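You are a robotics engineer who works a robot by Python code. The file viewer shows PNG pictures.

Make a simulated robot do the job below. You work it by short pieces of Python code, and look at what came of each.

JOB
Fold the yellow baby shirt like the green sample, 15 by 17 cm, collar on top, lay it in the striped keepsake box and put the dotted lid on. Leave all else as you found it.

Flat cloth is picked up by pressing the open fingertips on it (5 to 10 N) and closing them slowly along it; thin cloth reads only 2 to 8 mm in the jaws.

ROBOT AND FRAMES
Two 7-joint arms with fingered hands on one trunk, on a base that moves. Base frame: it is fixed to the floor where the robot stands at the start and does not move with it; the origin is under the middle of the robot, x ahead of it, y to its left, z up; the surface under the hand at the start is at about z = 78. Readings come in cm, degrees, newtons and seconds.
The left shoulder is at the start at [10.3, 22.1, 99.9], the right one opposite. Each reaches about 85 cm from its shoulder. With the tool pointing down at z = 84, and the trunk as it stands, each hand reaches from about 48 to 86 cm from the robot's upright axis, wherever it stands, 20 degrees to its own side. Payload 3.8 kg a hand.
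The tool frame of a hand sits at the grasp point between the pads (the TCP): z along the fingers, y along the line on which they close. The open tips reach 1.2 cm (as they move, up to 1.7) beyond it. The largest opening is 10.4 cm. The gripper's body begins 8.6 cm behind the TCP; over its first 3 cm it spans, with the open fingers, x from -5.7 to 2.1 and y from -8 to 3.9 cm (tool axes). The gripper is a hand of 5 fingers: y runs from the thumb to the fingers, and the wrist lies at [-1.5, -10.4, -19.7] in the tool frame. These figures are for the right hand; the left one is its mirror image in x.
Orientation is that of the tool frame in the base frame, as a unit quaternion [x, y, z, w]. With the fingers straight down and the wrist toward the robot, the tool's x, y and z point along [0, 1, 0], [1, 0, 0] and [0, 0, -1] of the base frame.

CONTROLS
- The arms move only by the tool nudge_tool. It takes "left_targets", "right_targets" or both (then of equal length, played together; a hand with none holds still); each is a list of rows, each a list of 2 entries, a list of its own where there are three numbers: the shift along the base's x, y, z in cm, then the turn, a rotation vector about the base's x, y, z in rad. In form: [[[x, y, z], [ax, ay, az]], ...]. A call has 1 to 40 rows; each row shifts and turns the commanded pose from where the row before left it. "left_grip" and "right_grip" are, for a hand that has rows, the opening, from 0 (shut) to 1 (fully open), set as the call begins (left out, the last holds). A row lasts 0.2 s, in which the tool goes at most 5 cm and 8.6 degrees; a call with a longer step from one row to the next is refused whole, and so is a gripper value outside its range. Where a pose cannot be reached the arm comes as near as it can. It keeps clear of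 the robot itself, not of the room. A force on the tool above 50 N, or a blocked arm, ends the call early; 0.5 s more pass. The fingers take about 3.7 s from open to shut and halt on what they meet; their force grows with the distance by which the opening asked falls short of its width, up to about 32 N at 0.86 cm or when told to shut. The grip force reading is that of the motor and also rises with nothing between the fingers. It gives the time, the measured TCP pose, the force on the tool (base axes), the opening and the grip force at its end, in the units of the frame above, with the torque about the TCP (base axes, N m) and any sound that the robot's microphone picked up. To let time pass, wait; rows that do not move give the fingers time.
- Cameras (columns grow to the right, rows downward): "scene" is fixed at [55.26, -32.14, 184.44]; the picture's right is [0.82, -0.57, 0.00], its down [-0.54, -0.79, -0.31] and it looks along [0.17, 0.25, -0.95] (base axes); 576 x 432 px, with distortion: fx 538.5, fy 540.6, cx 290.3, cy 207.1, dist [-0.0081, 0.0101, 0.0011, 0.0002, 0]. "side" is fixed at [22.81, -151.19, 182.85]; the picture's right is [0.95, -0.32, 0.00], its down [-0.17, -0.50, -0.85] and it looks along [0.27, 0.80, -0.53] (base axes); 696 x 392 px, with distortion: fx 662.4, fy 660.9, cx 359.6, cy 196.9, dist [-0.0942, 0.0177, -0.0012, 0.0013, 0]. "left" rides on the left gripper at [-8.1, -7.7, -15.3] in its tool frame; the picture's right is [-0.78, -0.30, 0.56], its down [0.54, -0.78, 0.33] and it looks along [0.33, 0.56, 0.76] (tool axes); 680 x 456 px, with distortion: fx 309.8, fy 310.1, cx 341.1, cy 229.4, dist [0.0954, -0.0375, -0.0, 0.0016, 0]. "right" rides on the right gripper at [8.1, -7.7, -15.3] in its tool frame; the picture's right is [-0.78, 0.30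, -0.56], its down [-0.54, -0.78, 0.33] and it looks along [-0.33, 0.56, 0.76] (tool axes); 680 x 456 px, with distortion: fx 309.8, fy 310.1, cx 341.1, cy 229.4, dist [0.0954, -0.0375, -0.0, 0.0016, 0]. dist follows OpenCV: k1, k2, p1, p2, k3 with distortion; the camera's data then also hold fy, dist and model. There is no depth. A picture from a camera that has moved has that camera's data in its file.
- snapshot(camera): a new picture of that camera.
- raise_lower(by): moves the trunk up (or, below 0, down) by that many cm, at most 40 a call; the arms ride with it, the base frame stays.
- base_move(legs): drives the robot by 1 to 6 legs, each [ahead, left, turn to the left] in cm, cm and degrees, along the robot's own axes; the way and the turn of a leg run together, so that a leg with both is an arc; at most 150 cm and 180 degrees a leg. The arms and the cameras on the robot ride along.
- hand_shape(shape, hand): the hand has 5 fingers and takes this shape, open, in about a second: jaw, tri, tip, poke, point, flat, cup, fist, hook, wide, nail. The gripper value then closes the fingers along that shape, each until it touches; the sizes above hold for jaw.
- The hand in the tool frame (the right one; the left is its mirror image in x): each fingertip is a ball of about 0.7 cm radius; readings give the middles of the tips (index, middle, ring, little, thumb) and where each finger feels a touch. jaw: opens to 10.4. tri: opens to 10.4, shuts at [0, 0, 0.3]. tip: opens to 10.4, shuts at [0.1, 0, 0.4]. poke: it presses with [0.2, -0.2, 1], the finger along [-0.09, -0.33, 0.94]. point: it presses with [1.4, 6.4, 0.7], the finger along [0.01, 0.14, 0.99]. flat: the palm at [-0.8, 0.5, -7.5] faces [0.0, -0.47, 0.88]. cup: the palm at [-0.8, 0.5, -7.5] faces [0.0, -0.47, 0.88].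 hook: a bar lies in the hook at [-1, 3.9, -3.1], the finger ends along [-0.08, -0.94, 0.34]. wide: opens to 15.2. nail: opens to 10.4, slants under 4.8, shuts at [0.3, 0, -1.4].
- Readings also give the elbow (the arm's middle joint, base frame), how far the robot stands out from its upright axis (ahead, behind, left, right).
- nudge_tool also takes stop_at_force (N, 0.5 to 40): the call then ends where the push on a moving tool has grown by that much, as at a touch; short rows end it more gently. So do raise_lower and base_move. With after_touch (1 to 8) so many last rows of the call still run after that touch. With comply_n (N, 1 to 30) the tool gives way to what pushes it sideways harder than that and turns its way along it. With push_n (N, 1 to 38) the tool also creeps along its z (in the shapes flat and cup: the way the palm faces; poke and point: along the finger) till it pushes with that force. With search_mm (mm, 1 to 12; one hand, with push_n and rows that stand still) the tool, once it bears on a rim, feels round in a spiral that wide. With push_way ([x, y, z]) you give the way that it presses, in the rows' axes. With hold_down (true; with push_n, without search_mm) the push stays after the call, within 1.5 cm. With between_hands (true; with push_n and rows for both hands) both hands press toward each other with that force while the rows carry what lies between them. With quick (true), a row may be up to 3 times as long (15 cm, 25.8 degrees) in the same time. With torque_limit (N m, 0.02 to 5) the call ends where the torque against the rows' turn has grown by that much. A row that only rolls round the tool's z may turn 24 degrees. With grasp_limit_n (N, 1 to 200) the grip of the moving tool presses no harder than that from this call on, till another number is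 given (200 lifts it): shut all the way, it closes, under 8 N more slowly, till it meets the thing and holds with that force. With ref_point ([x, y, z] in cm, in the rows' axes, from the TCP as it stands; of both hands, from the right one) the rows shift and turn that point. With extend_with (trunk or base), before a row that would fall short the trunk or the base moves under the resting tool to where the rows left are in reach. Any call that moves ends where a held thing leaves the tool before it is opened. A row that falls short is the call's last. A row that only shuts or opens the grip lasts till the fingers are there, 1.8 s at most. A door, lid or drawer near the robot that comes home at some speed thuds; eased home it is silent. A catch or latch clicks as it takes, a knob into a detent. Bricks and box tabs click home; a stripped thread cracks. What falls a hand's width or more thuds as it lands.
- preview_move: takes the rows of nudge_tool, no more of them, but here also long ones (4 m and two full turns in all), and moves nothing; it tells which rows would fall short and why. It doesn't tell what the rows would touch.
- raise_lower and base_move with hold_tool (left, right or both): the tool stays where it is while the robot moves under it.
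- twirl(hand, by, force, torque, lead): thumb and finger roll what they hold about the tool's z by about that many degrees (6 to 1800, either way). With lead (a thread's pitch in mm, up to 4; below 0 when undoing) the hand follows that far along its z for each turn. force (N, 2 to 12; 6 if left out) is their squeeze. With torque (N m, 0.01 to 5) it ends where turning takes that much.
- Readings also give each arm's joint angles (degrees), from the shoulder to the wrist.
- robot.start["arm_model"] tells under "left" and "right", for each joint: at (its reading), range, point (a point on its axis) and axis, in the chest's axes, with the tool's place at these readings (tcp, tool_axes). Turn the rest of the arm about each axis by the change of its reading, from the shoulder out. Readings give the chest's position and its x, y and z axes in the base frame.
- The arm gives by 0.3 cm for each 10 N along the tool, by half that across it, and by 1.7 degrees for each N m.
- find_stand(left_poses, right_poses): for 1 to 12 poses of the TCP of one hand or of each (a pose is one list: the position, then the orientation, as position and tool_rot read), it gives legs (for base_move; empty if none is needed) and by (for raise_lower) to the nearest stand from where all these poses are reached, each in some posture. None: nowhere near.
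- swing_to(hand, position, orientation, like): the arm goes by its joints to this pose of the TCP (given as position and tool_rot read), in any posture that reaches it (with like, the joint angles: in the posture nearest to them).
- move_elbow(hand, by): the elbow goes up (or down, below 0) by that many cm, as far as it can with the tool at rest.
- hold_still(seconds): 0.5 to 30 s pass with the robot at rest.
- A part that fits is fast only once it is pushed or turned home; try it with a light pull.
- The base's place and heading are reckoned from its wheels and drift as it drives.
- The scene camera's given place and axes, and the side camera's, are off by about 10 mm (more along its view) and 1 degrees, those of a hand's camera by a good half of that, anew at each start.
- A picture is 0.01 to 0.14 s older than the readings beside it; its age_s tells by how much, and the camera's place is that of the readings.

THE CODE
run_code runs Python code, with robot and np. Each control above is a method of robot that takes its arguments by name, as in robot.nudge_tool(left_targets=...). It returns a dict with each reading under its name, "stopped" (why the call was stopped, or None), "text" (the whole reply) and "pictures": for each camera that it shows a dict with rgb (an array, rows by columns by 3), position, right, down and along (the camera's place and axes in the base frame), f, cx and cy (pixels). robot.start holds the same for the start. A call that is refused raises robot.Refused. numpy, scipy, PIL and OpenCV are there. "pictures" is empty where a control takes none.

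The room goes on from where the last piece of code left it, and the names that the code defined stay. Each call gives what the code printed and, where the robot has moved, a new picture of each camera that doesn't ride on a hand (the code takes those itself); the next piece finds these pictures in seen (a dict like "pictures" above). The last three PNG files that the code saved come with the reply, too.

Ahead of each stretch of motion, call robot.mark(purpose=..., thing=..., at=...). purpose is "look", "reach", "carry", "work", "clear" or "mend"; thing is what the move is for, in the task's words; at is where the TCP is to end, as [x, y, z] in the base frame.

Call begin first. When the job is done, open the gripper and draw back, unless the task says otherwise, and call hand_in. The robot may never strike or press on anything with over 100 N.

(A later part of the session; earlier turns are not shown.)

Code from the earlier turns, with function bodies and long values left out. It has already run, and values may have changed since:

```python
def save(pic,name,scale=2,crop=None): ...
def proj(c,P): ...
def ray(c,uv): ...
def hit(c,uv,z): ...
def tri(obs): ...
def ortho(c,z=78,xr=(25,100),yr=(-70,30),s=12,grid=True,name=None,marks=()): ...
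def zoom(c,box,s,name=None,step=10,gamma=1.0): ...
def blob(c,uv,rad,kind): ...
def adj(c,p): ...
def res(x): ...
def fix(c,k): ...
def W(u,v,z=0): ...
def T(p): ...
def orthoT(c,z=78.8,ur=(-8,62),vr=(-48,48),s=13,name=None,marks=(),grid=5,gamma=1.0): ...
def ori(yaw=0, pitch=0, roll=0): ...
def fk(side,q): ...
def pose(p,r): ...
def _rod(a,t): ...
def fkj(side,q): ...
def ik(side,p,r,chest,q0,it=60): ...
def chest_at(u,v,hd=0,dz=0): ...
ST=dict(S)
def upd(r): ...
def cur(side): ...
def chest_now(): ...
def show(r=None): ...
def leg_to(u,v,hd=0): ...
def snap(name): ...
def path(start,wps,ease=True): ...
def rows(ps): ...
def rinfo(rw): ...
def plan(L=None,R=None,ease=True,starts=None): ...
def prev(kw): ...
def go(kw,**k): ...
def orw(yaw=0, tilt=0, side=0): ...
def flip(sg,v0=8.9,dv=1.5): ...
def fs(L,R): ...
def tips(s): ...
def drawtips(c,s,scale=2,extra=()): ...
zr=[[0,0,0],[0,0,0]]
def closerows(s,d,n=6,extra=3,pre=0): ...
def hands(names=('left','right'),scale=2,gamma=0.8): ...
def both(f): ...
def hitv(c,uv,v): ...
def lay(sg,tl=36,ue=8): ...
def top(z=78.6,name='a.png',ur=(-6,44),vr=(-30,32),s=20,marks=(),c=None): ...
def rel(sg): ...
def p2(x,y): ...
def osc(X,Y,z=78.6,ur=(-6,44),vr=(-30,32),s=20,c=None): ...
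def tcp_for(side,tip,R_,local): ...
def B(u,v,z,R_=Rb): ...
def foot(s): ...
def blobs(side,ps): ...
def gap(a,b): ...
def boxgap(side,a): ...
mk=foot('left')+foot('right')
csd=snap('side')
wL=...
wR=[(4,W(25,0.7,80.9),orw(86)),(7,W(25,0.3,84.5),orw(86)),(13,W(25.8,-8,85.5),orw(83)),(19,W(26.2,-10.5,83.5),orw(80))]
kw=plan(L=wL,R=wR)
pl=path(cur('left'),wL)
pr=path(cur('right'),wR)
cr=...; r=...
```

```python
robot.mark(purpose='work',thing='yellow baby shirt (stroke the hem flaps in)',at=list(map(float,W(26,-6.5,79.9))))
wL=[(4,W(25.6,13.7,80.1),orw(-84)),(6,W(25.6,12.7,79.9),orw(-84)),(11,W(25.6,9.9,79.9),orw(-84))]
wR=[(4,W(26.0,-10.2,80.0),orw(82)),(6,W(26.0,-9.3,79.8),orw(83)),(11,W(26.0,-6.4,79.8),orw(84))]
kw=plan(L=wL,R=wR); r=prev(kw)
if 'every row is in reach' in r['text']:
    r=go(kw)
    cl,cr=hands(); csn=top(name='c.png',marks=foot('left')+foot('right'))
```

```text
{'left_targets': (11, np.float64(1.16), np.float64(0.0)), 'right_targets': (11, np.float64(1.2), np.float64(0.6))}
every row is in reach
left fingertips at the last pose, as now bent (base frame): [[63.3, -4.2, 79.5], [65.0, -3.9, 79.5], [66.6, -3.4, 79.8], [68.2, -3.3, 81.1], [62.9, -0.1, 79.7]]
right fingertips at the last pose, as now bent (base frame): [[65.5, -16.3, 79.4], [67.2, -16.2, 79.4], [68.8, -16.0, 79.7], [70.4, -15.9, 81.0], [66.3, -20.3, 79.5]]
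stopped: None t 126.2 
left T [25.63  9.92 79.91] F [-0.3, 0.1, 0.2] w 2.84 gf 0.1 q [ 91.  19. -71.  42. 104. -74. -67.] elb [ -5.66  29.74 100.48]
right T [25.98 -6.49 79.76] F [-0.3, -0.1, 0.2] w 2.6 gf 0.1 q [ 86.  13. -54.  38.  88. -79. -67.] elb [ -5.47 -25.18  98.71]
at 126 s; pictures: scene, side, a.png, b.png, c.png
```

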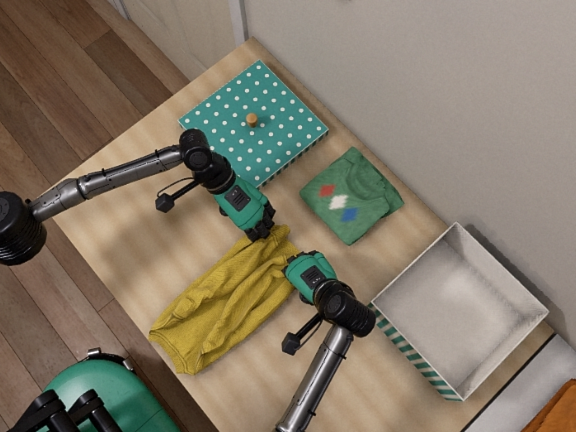

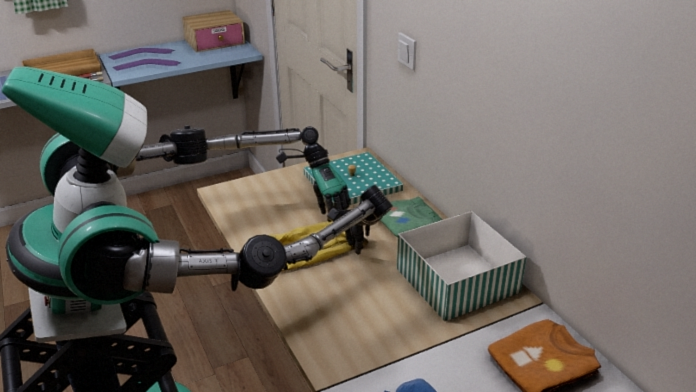

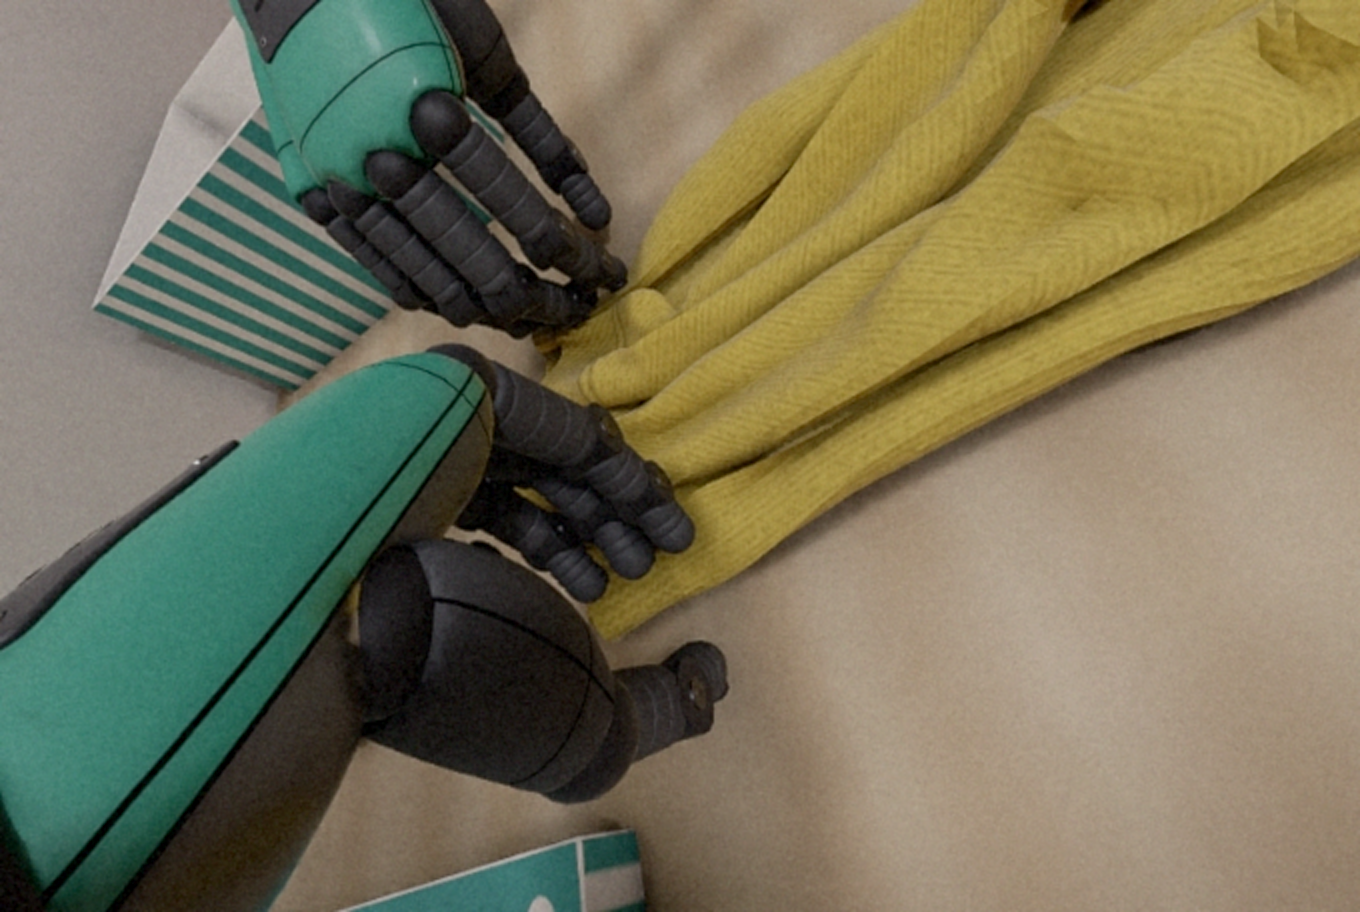

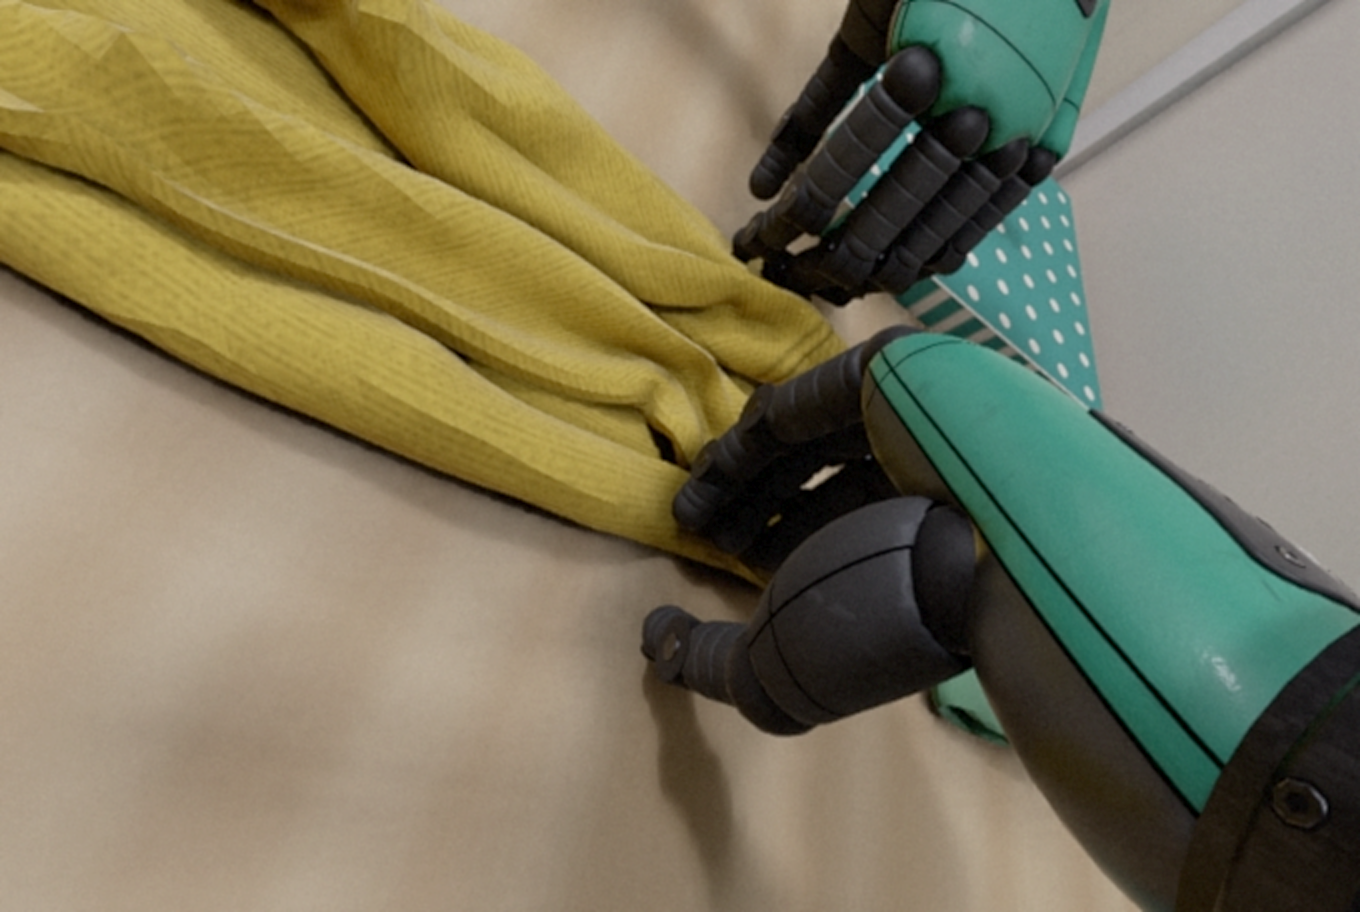

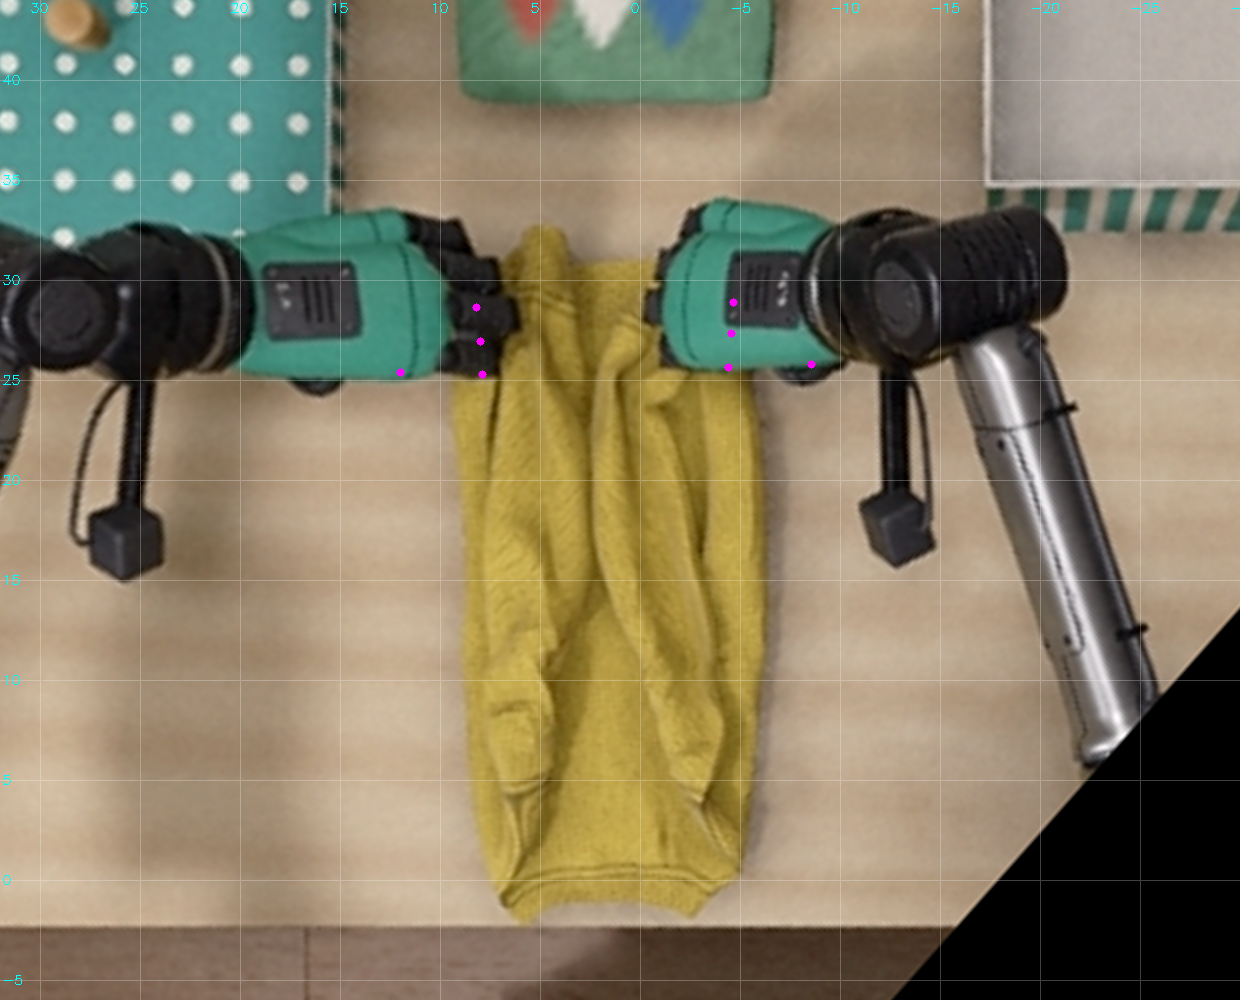

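```python
wL=[(2,W(25.6,9.6,79.45),orw(-84)),(6,W(25.6,8.2,79.45),orw(-84))]
wR=[(2,W(26.0,-6.4,79.4),orw(84)),(6,W(26.0,-6.3,79.4),orw(84))]
r=go(plan(L=wL,R=wR))
cl=snap('left'); zoom(cl,(200,100,680,456),2.6,'a.png',step=0,gamma=0.8)
wL=[(3,W(25.6,8.4,83),orw(-84)),(14,W(19,27,89),orw(-30)),(19,W(19,27,89),orw(-30))]
wR=[(3,W(26,-6.5,83),orw(84)),(7,W(21,-6,87),orw(68)),(15,W(3.5,1,86),orw(16)),(19,W(0.6,1.6,82.5),orw(4))]
kw=plan(L=wL,R=wR); r=prev(kw)
pl=path(cur('left'),wL);pr=path(cur('right'),wR); print(np.round([gap(a,b) for a,b in zip(pl,pr)],1))
if 'every row is in reach' in r['text']:
    robot.mark(purpose='reach',thing='yellow baby shirt (collar)',at=list(map(float,W(0.6,1.6,78.9))))
    r=go(kw,right_grip=0.27)
    cr=snap('right'); mk=foot('right')
    orthoT(cr,z=78.3,ur=(-8,36),vr=(-15,20),s=26,name='b.png',gamma=0.8,marks=mk); csn=top(name='c.png',marks=mk)
```

```text
stopped: None t 128.0 
left T [25.58  8.22 79.42] F [-0.4, 0.5, 0.3] w 2.84 gf 0.2 q [ 91.  17. -71.  41. 104. -73. -66.] elb [ -5.41  28.79 100.19]
right T [26.01 -6.19 79.43] F [0.0, -0.1, 0.9] w 2.46 gf 0.0 q [ 86.  13. -54.  40.  88. -78. -67.] elb [ -5.59 -25.28  98.42]
{'left_targets': (19, np.float64(2.73), np.float64(7.3)), 'right_targets': (19, np.float64(2.89), np.float64(7.5))}
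every row is in reach
left fingertips at the last pose, as now bent (base frame): [[56.0, 12.4, 88.6], [56.7, 14.0, 88.6], [57.3, 15.6, 88.9], [58.1, 16.9, 90.2], [52.4, 14.5, 88.8]]
right fingertips at the last pose, as now bent (base frame): [[41.7, -13.1, 82.1], [42.1, -14.7, 82.1], [42.5, -16.3, 82.4], [43.0, -17.8, 83.7], [37.8, -14.5, 82.2]]
[ 4.1  4.2  4.4  4.6  5.1  6.3  8.1 10.4 12.7 15.1 17.4 19.5 19.6 18.8 18.2 17.8 17.7 17.6 17.7 17.8]
stopped: None t 132.3 
left T [19.02 26.95 88.99] F [0.1, -0.2, 0.2] w 2.84 gf 0.0 q [ 94.  64. -73.  97.  86. -61.   2.] elb [-18.39  48.14 104.19]
right T [ 0.54  1.61 82.43] F [-0.1, 0.4, 0.1] w 2.84 gf 0.1 q [  74.   28.  -73.  130.   32. -105.   80.] elb [ -9.79 -32.33  93.11]
at 132 s; pictures: scene, side, a.png, b.png, c.png
```

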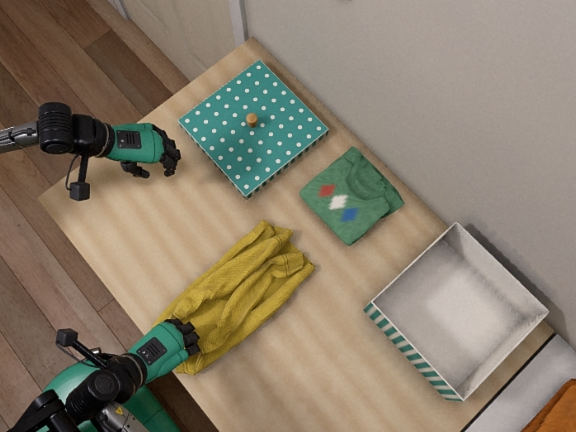

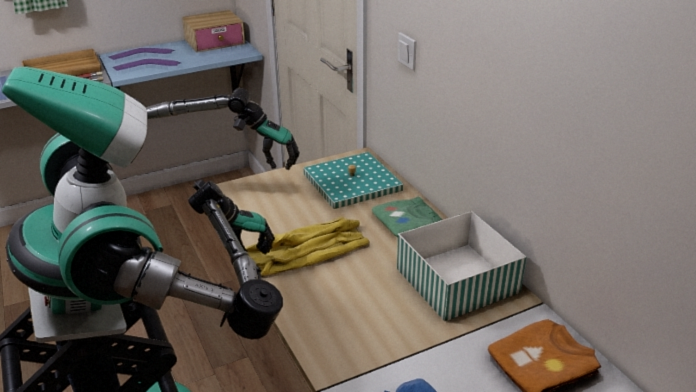

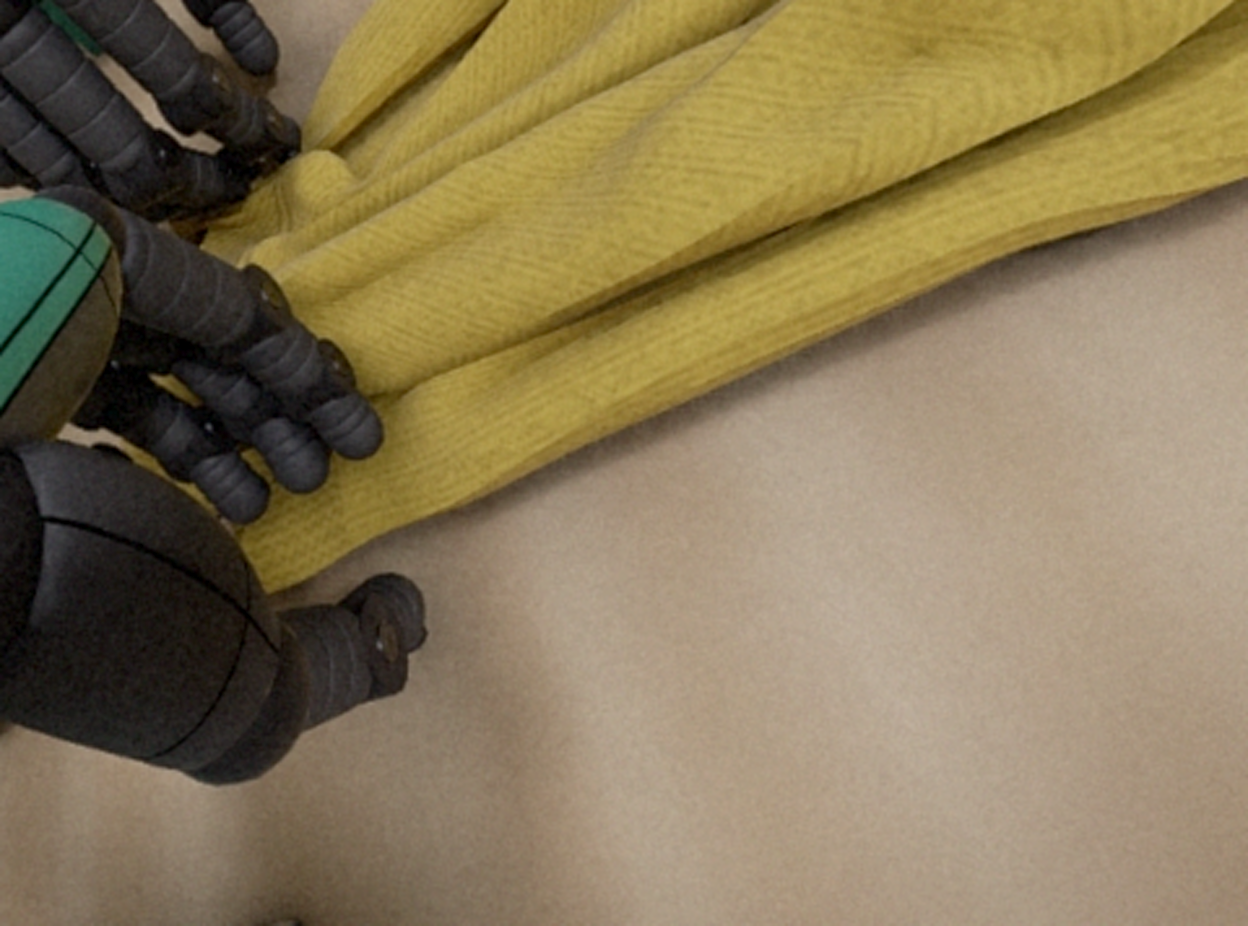

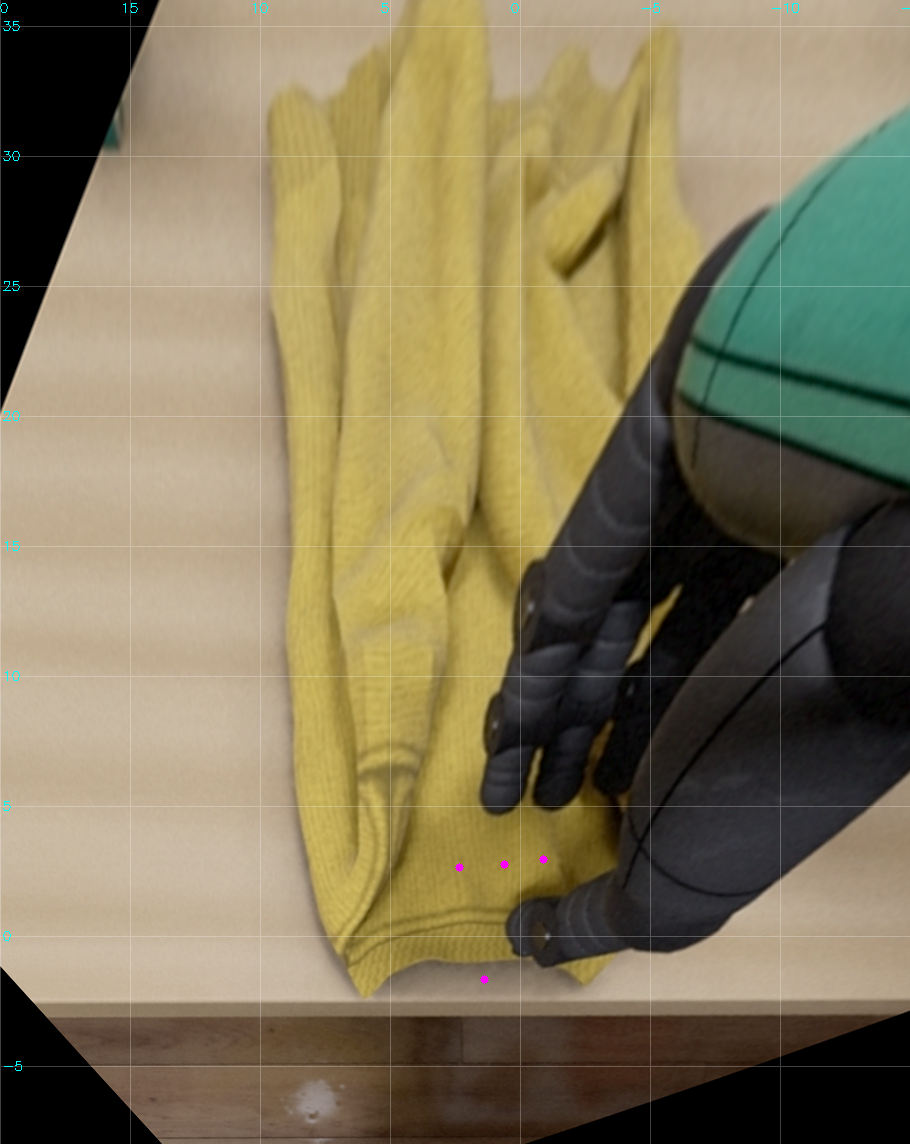

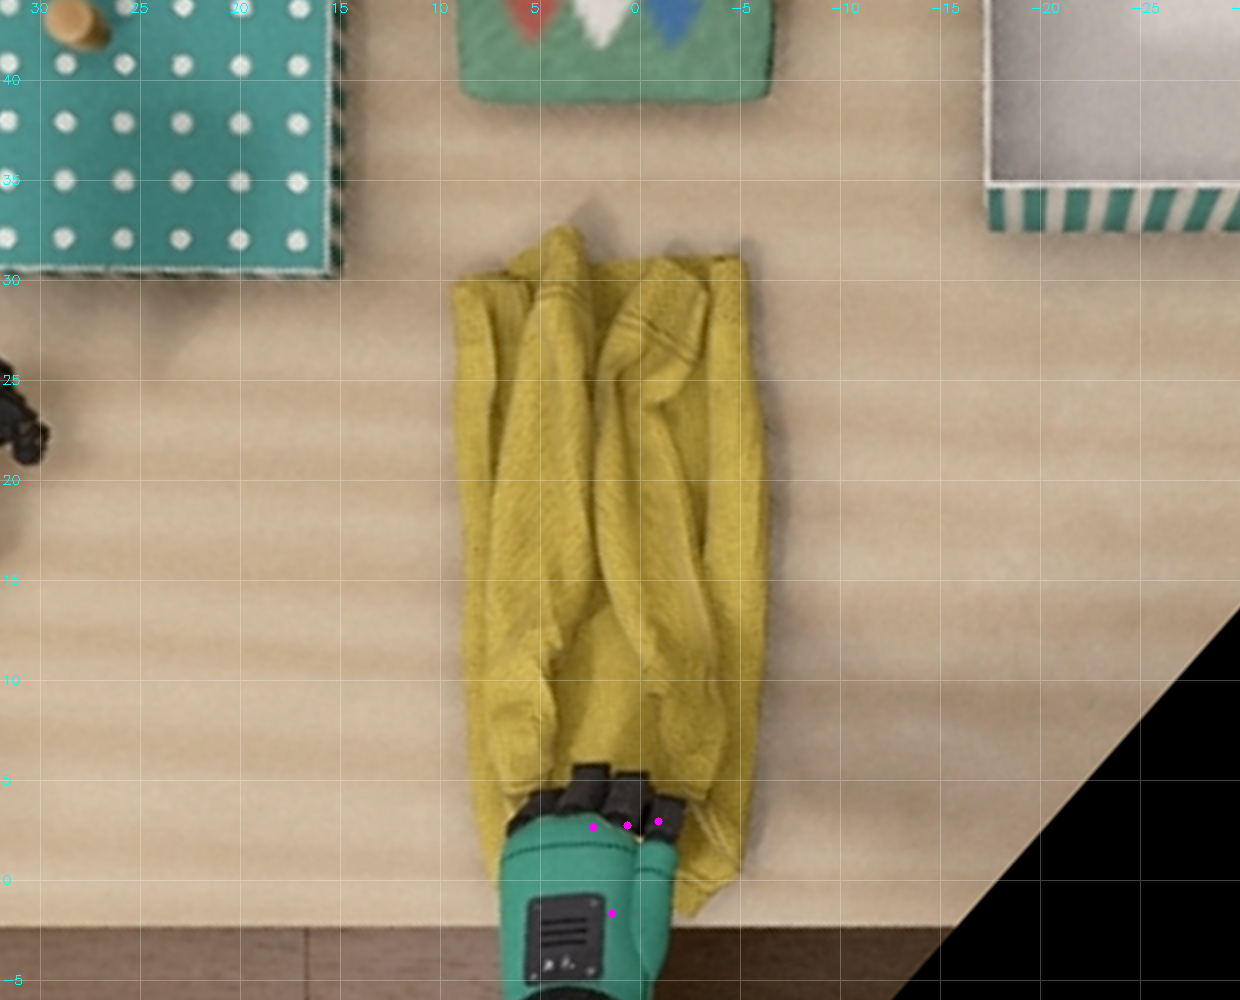

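```python
r=go(plan(R=[(4,W(1.2,1.9,79.3),orw(2))]))
r=go(dict(right_targets=[zr]*5),push_n=7)
if ST['right_wrist_force'][2]<4: r=go(dict(right_targets=[zr]*3),push_n=7)
r=go(dict(right_targets=closerows('right',1.0,n=5,extra=3)),push_n=7,right_grip=0)
cl,cr=hands()
```

```text
stopped: None t 133.5 
left T [19.02 26.93 89.  ] F [0.0, -0.2, 0.3] w 2.84 gf 0.0 q [ 94.  64. -73.  97.  86. -61.   2.] elb [-18.48  48.14 104.19]
right T [ 1.24  1.86 79.38] F [-0.2, 0.5, 0.2] w 2.84 gf 0.2 q [  72.   28.  -76.  127.   27. -102.   81.] elb [-10.35 -32.14  91.9 ]
stopped: None t 135.0 
left T [18.97 26.95 89.01] F [0.1, -0.2, 0.2] w 2.84 gf 0.1 q [ 94.  64. -73.  97.  86. -61.   2.] elb [-18.48  48.14 104.19]
right T [ 1.28  1.9  79.1 ] F [-0.4, 0.8, 7.2] w 2.92 gf 0.1 q [  71.   28.  -76.  127.   26. -102.   81.] elb [-10.49 -32.22  91.81]
stopped: None t 137.1 
left T [18.98 26.94 89.02] F [0.1, -0.2, 0.1] w 2.84 gf 0.0 q [ 94.  64. -73.  97.  86. -61.   2.] elb [-18.48  48.14 104.19]
right T [ 2.32  1.96 79.16] F [-0.1, 1.4, 5.5] w 0.0 gf 32.0 q [  72.   28.  -76.  125.   27. -101.   80.] elb [-10.36 -32.05  91.89]
at 137 s; pictures: scene, side, a.png, b.png
```

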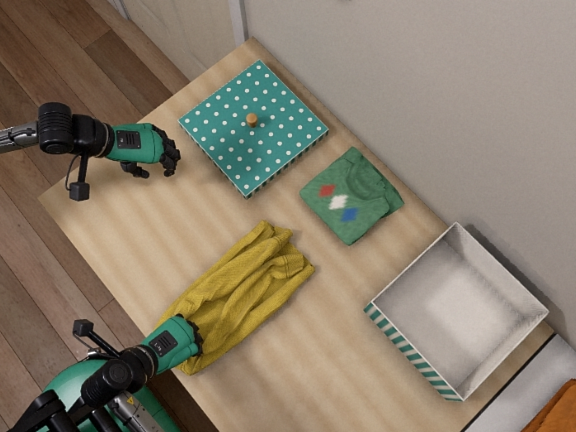

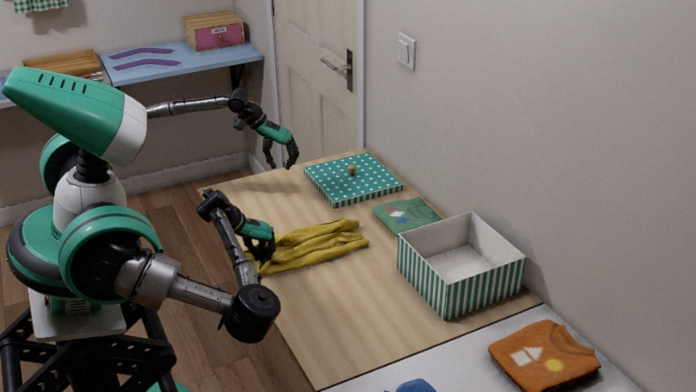

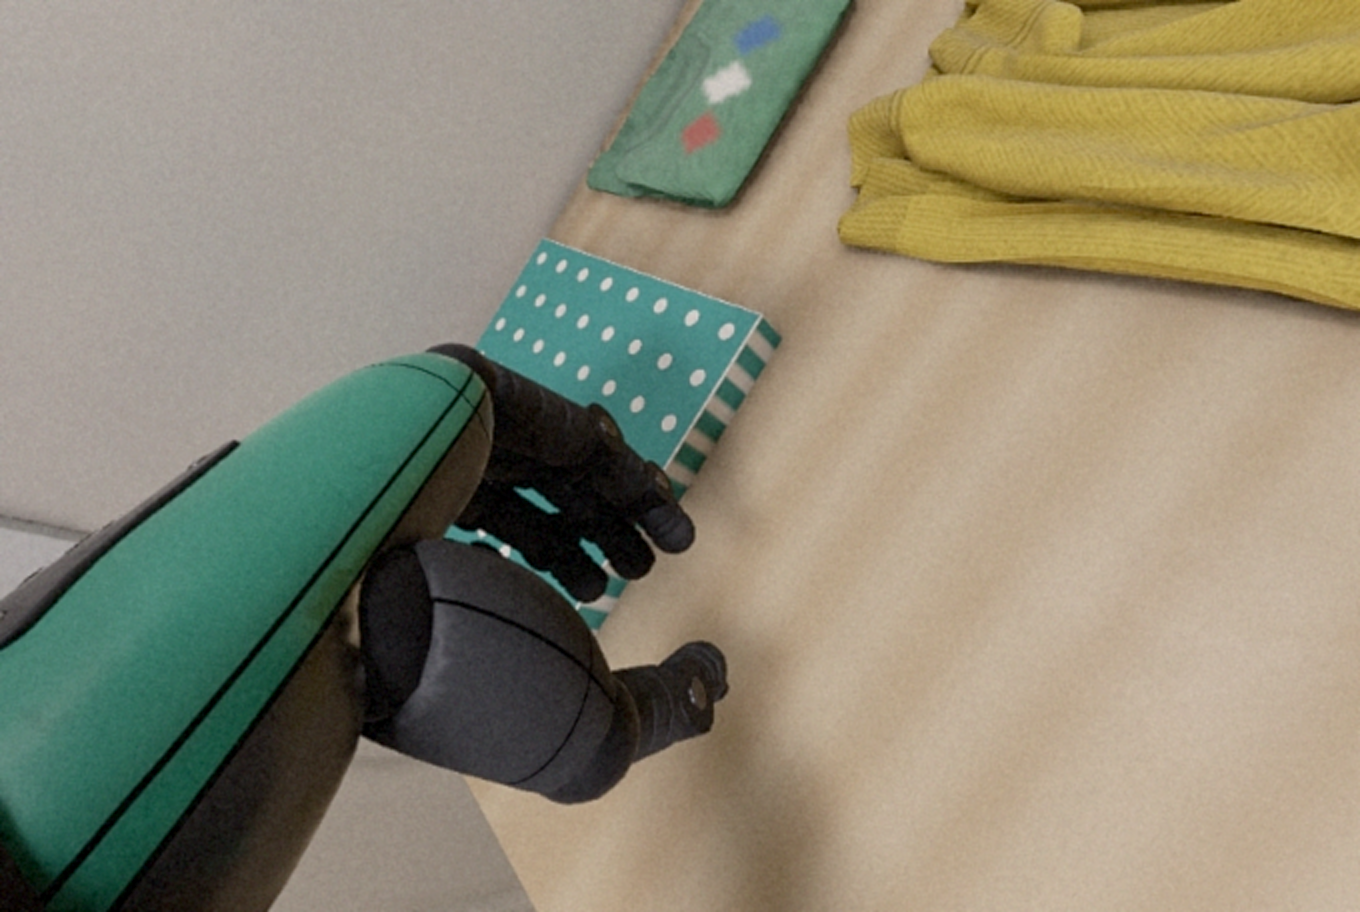

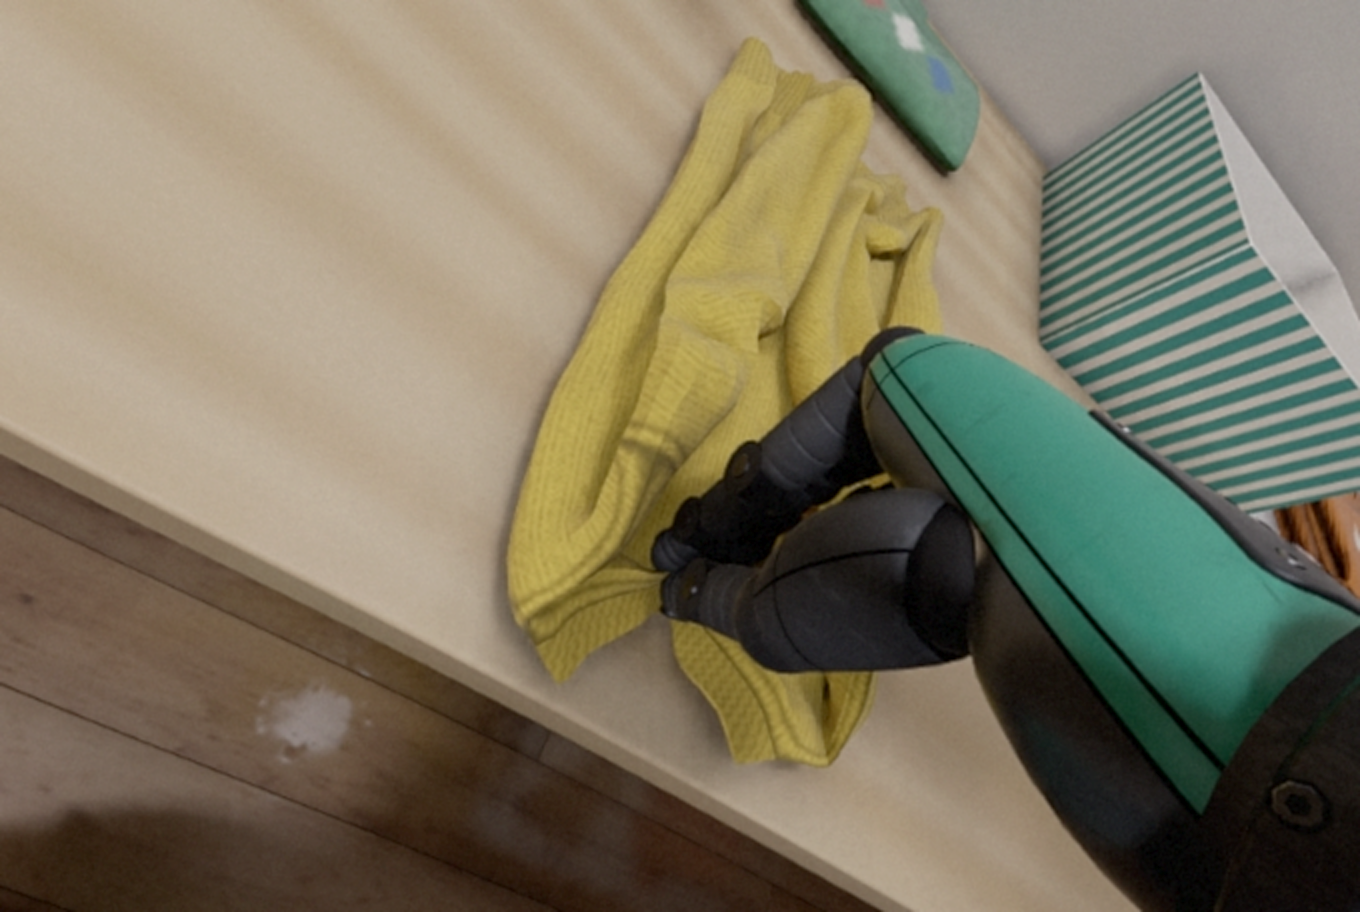

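```python
robot.mark(purpose='work',thing='yellow baby shirt (fold it in half, collar on top)',at=list(map(float,W(26,1.7,83))))
wR=[(2,W(2.5,1.9,81.3),orw(2)),(6,W(6,1.9,87),orw(2,-3)),(11,W(14,1.8,91),orw(3,-8))]
kw=plan(R=wR); r=prev(kw)
r=go(kw)
cl,cr=hands(); csd=snap('side'); zoom(csd,(230,150,420,300),7,'c.png',step=0,gamma=0.8);
```

```text
{'right_targets': (11, np.float64(2.34), np.float64(1.3))}
every row is in reach
right fingertips at the last pose, as now bent (base frame): [[53.2, -11.2, 90.3], [53.5, -12.9, 90.3], [53.6, -14.7, 90.7], [54.3, -16.1, 91.9], [52.4, -12.2, 90.4]]
stopped: None t 139.8 
left T [19.03 26.93 89.  ] F [-0.3, 0.0, 0.3] w 2.84 gf 0.0 q [ 94.  64. -73.  97.  86. -61.   2.] elb [-18.48  48.14 104.19]
right T [13.96  1.68 90.78] F [-0.4, 0.1, -0.4] w 0.0 gf 31.8 q [  86.   18.  -60.   97.   47. -102.   59.] elb [ -6.06 -27.73  98.5 ]
at 140 s; pictures: scene, side, a.png, b.png, c.png
```

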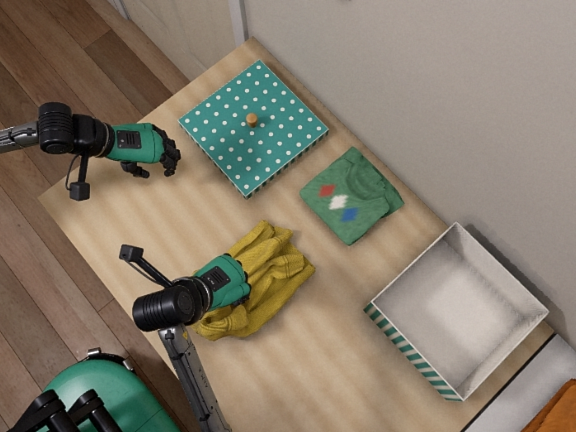

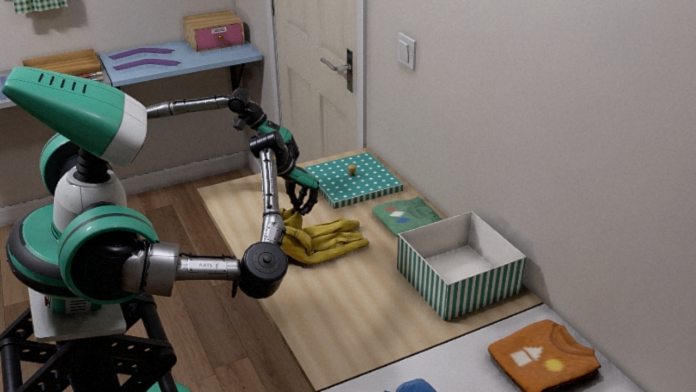

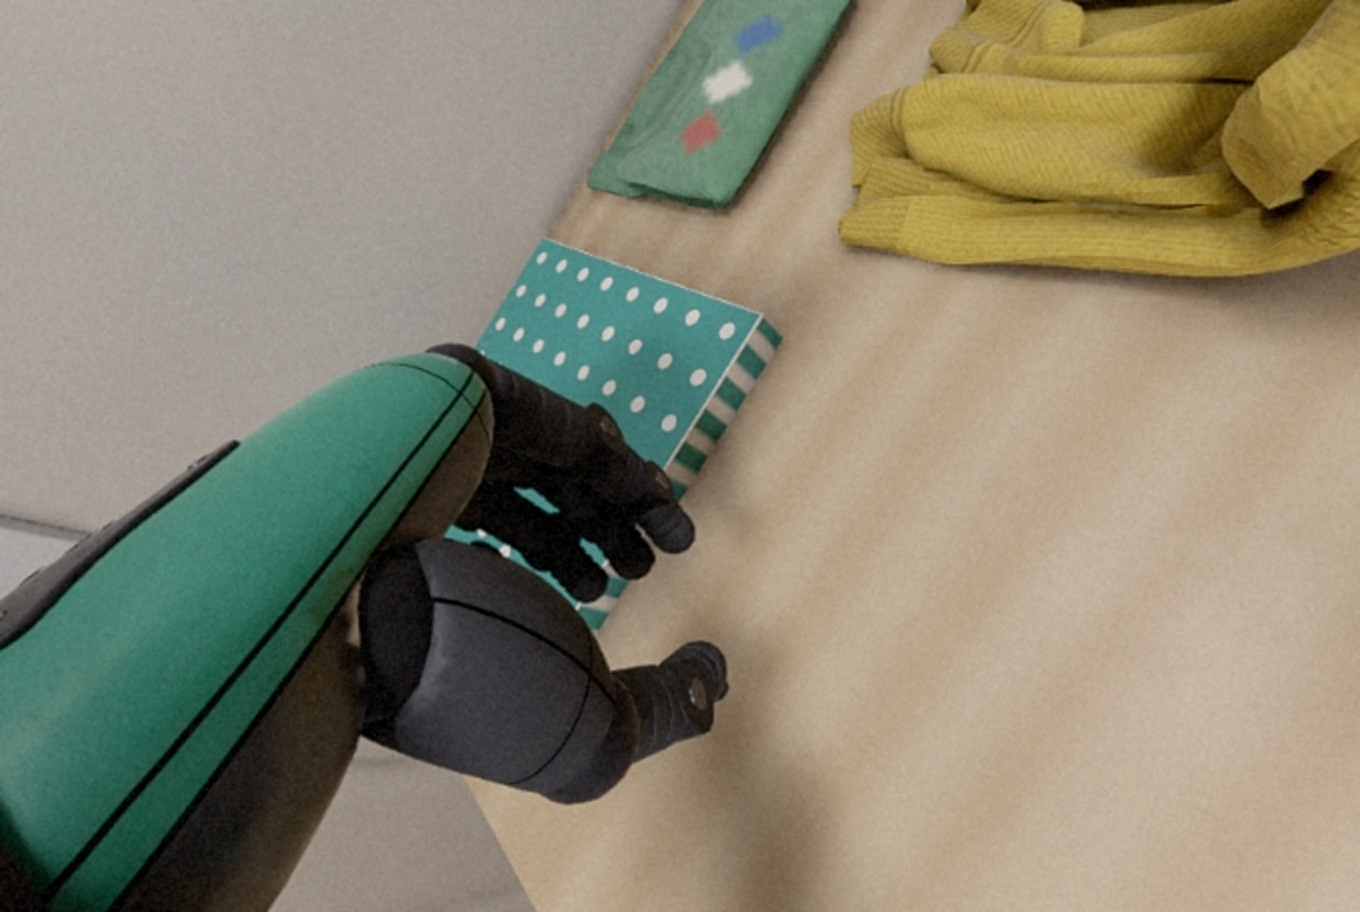

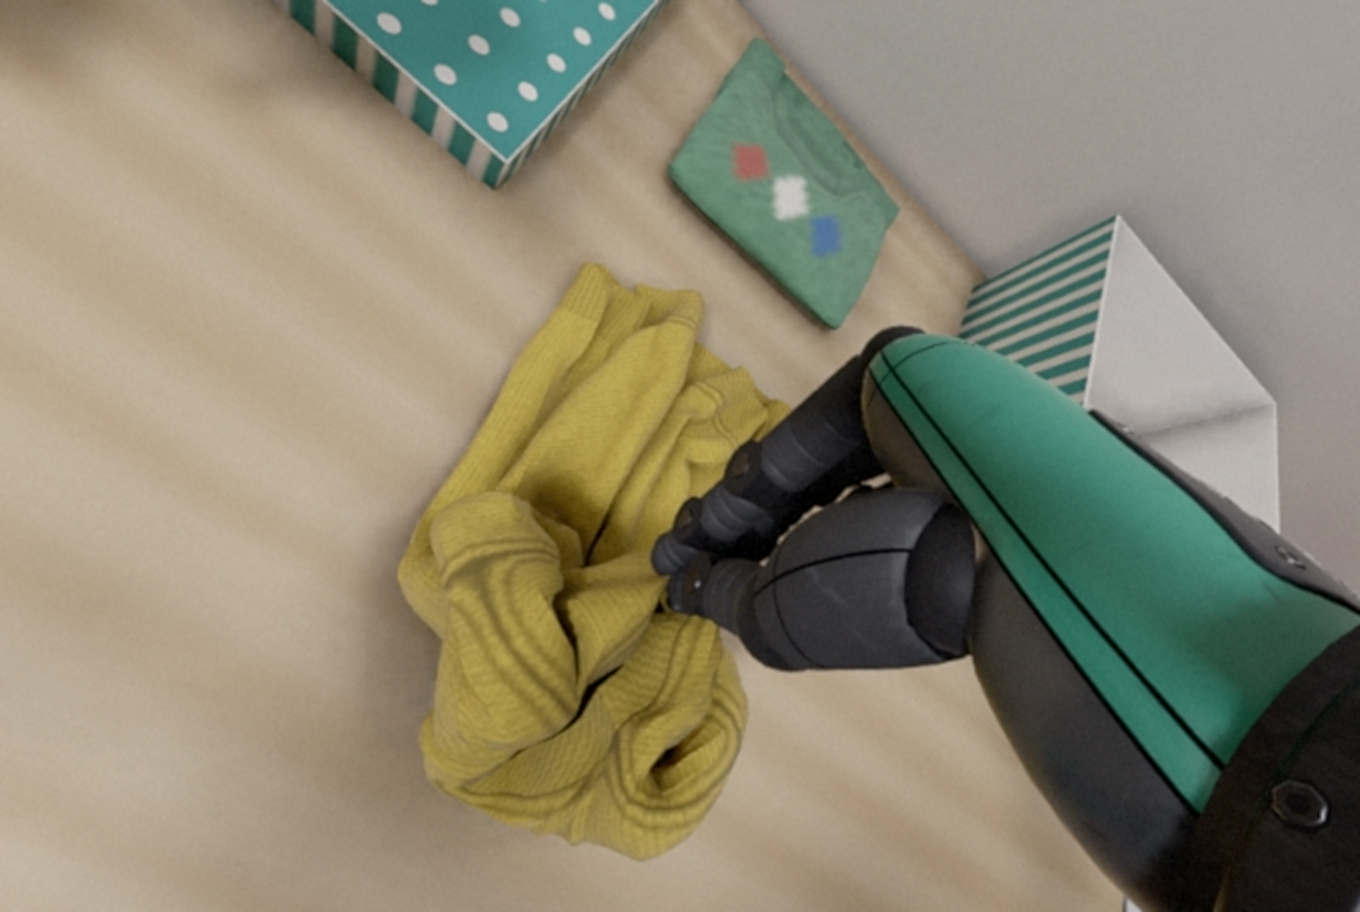

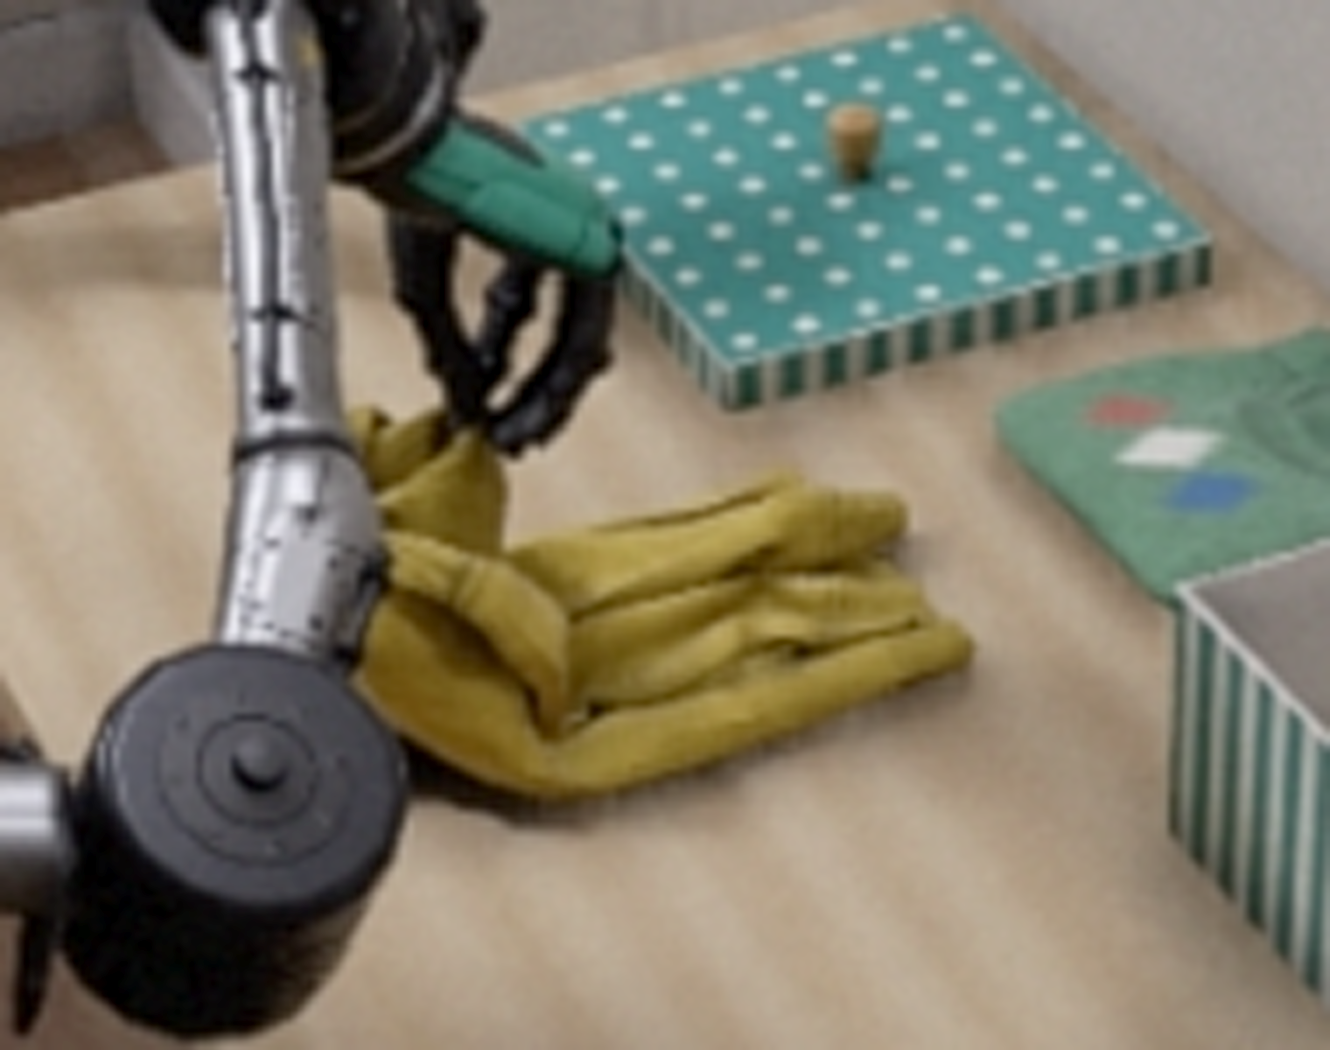

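```python
csn=snap('scene'); zoom(csn,(170,210,330,360),8,'a.png',gamma=0.75)
zoom(cr,(180,220,400,440),5.5,'b.png',step=20,gamma=0.75)
print(T(cr['position']))
```

```text
[  7.79   9.87 107.22]
at 140 s; pictures: a.png, b.png
```

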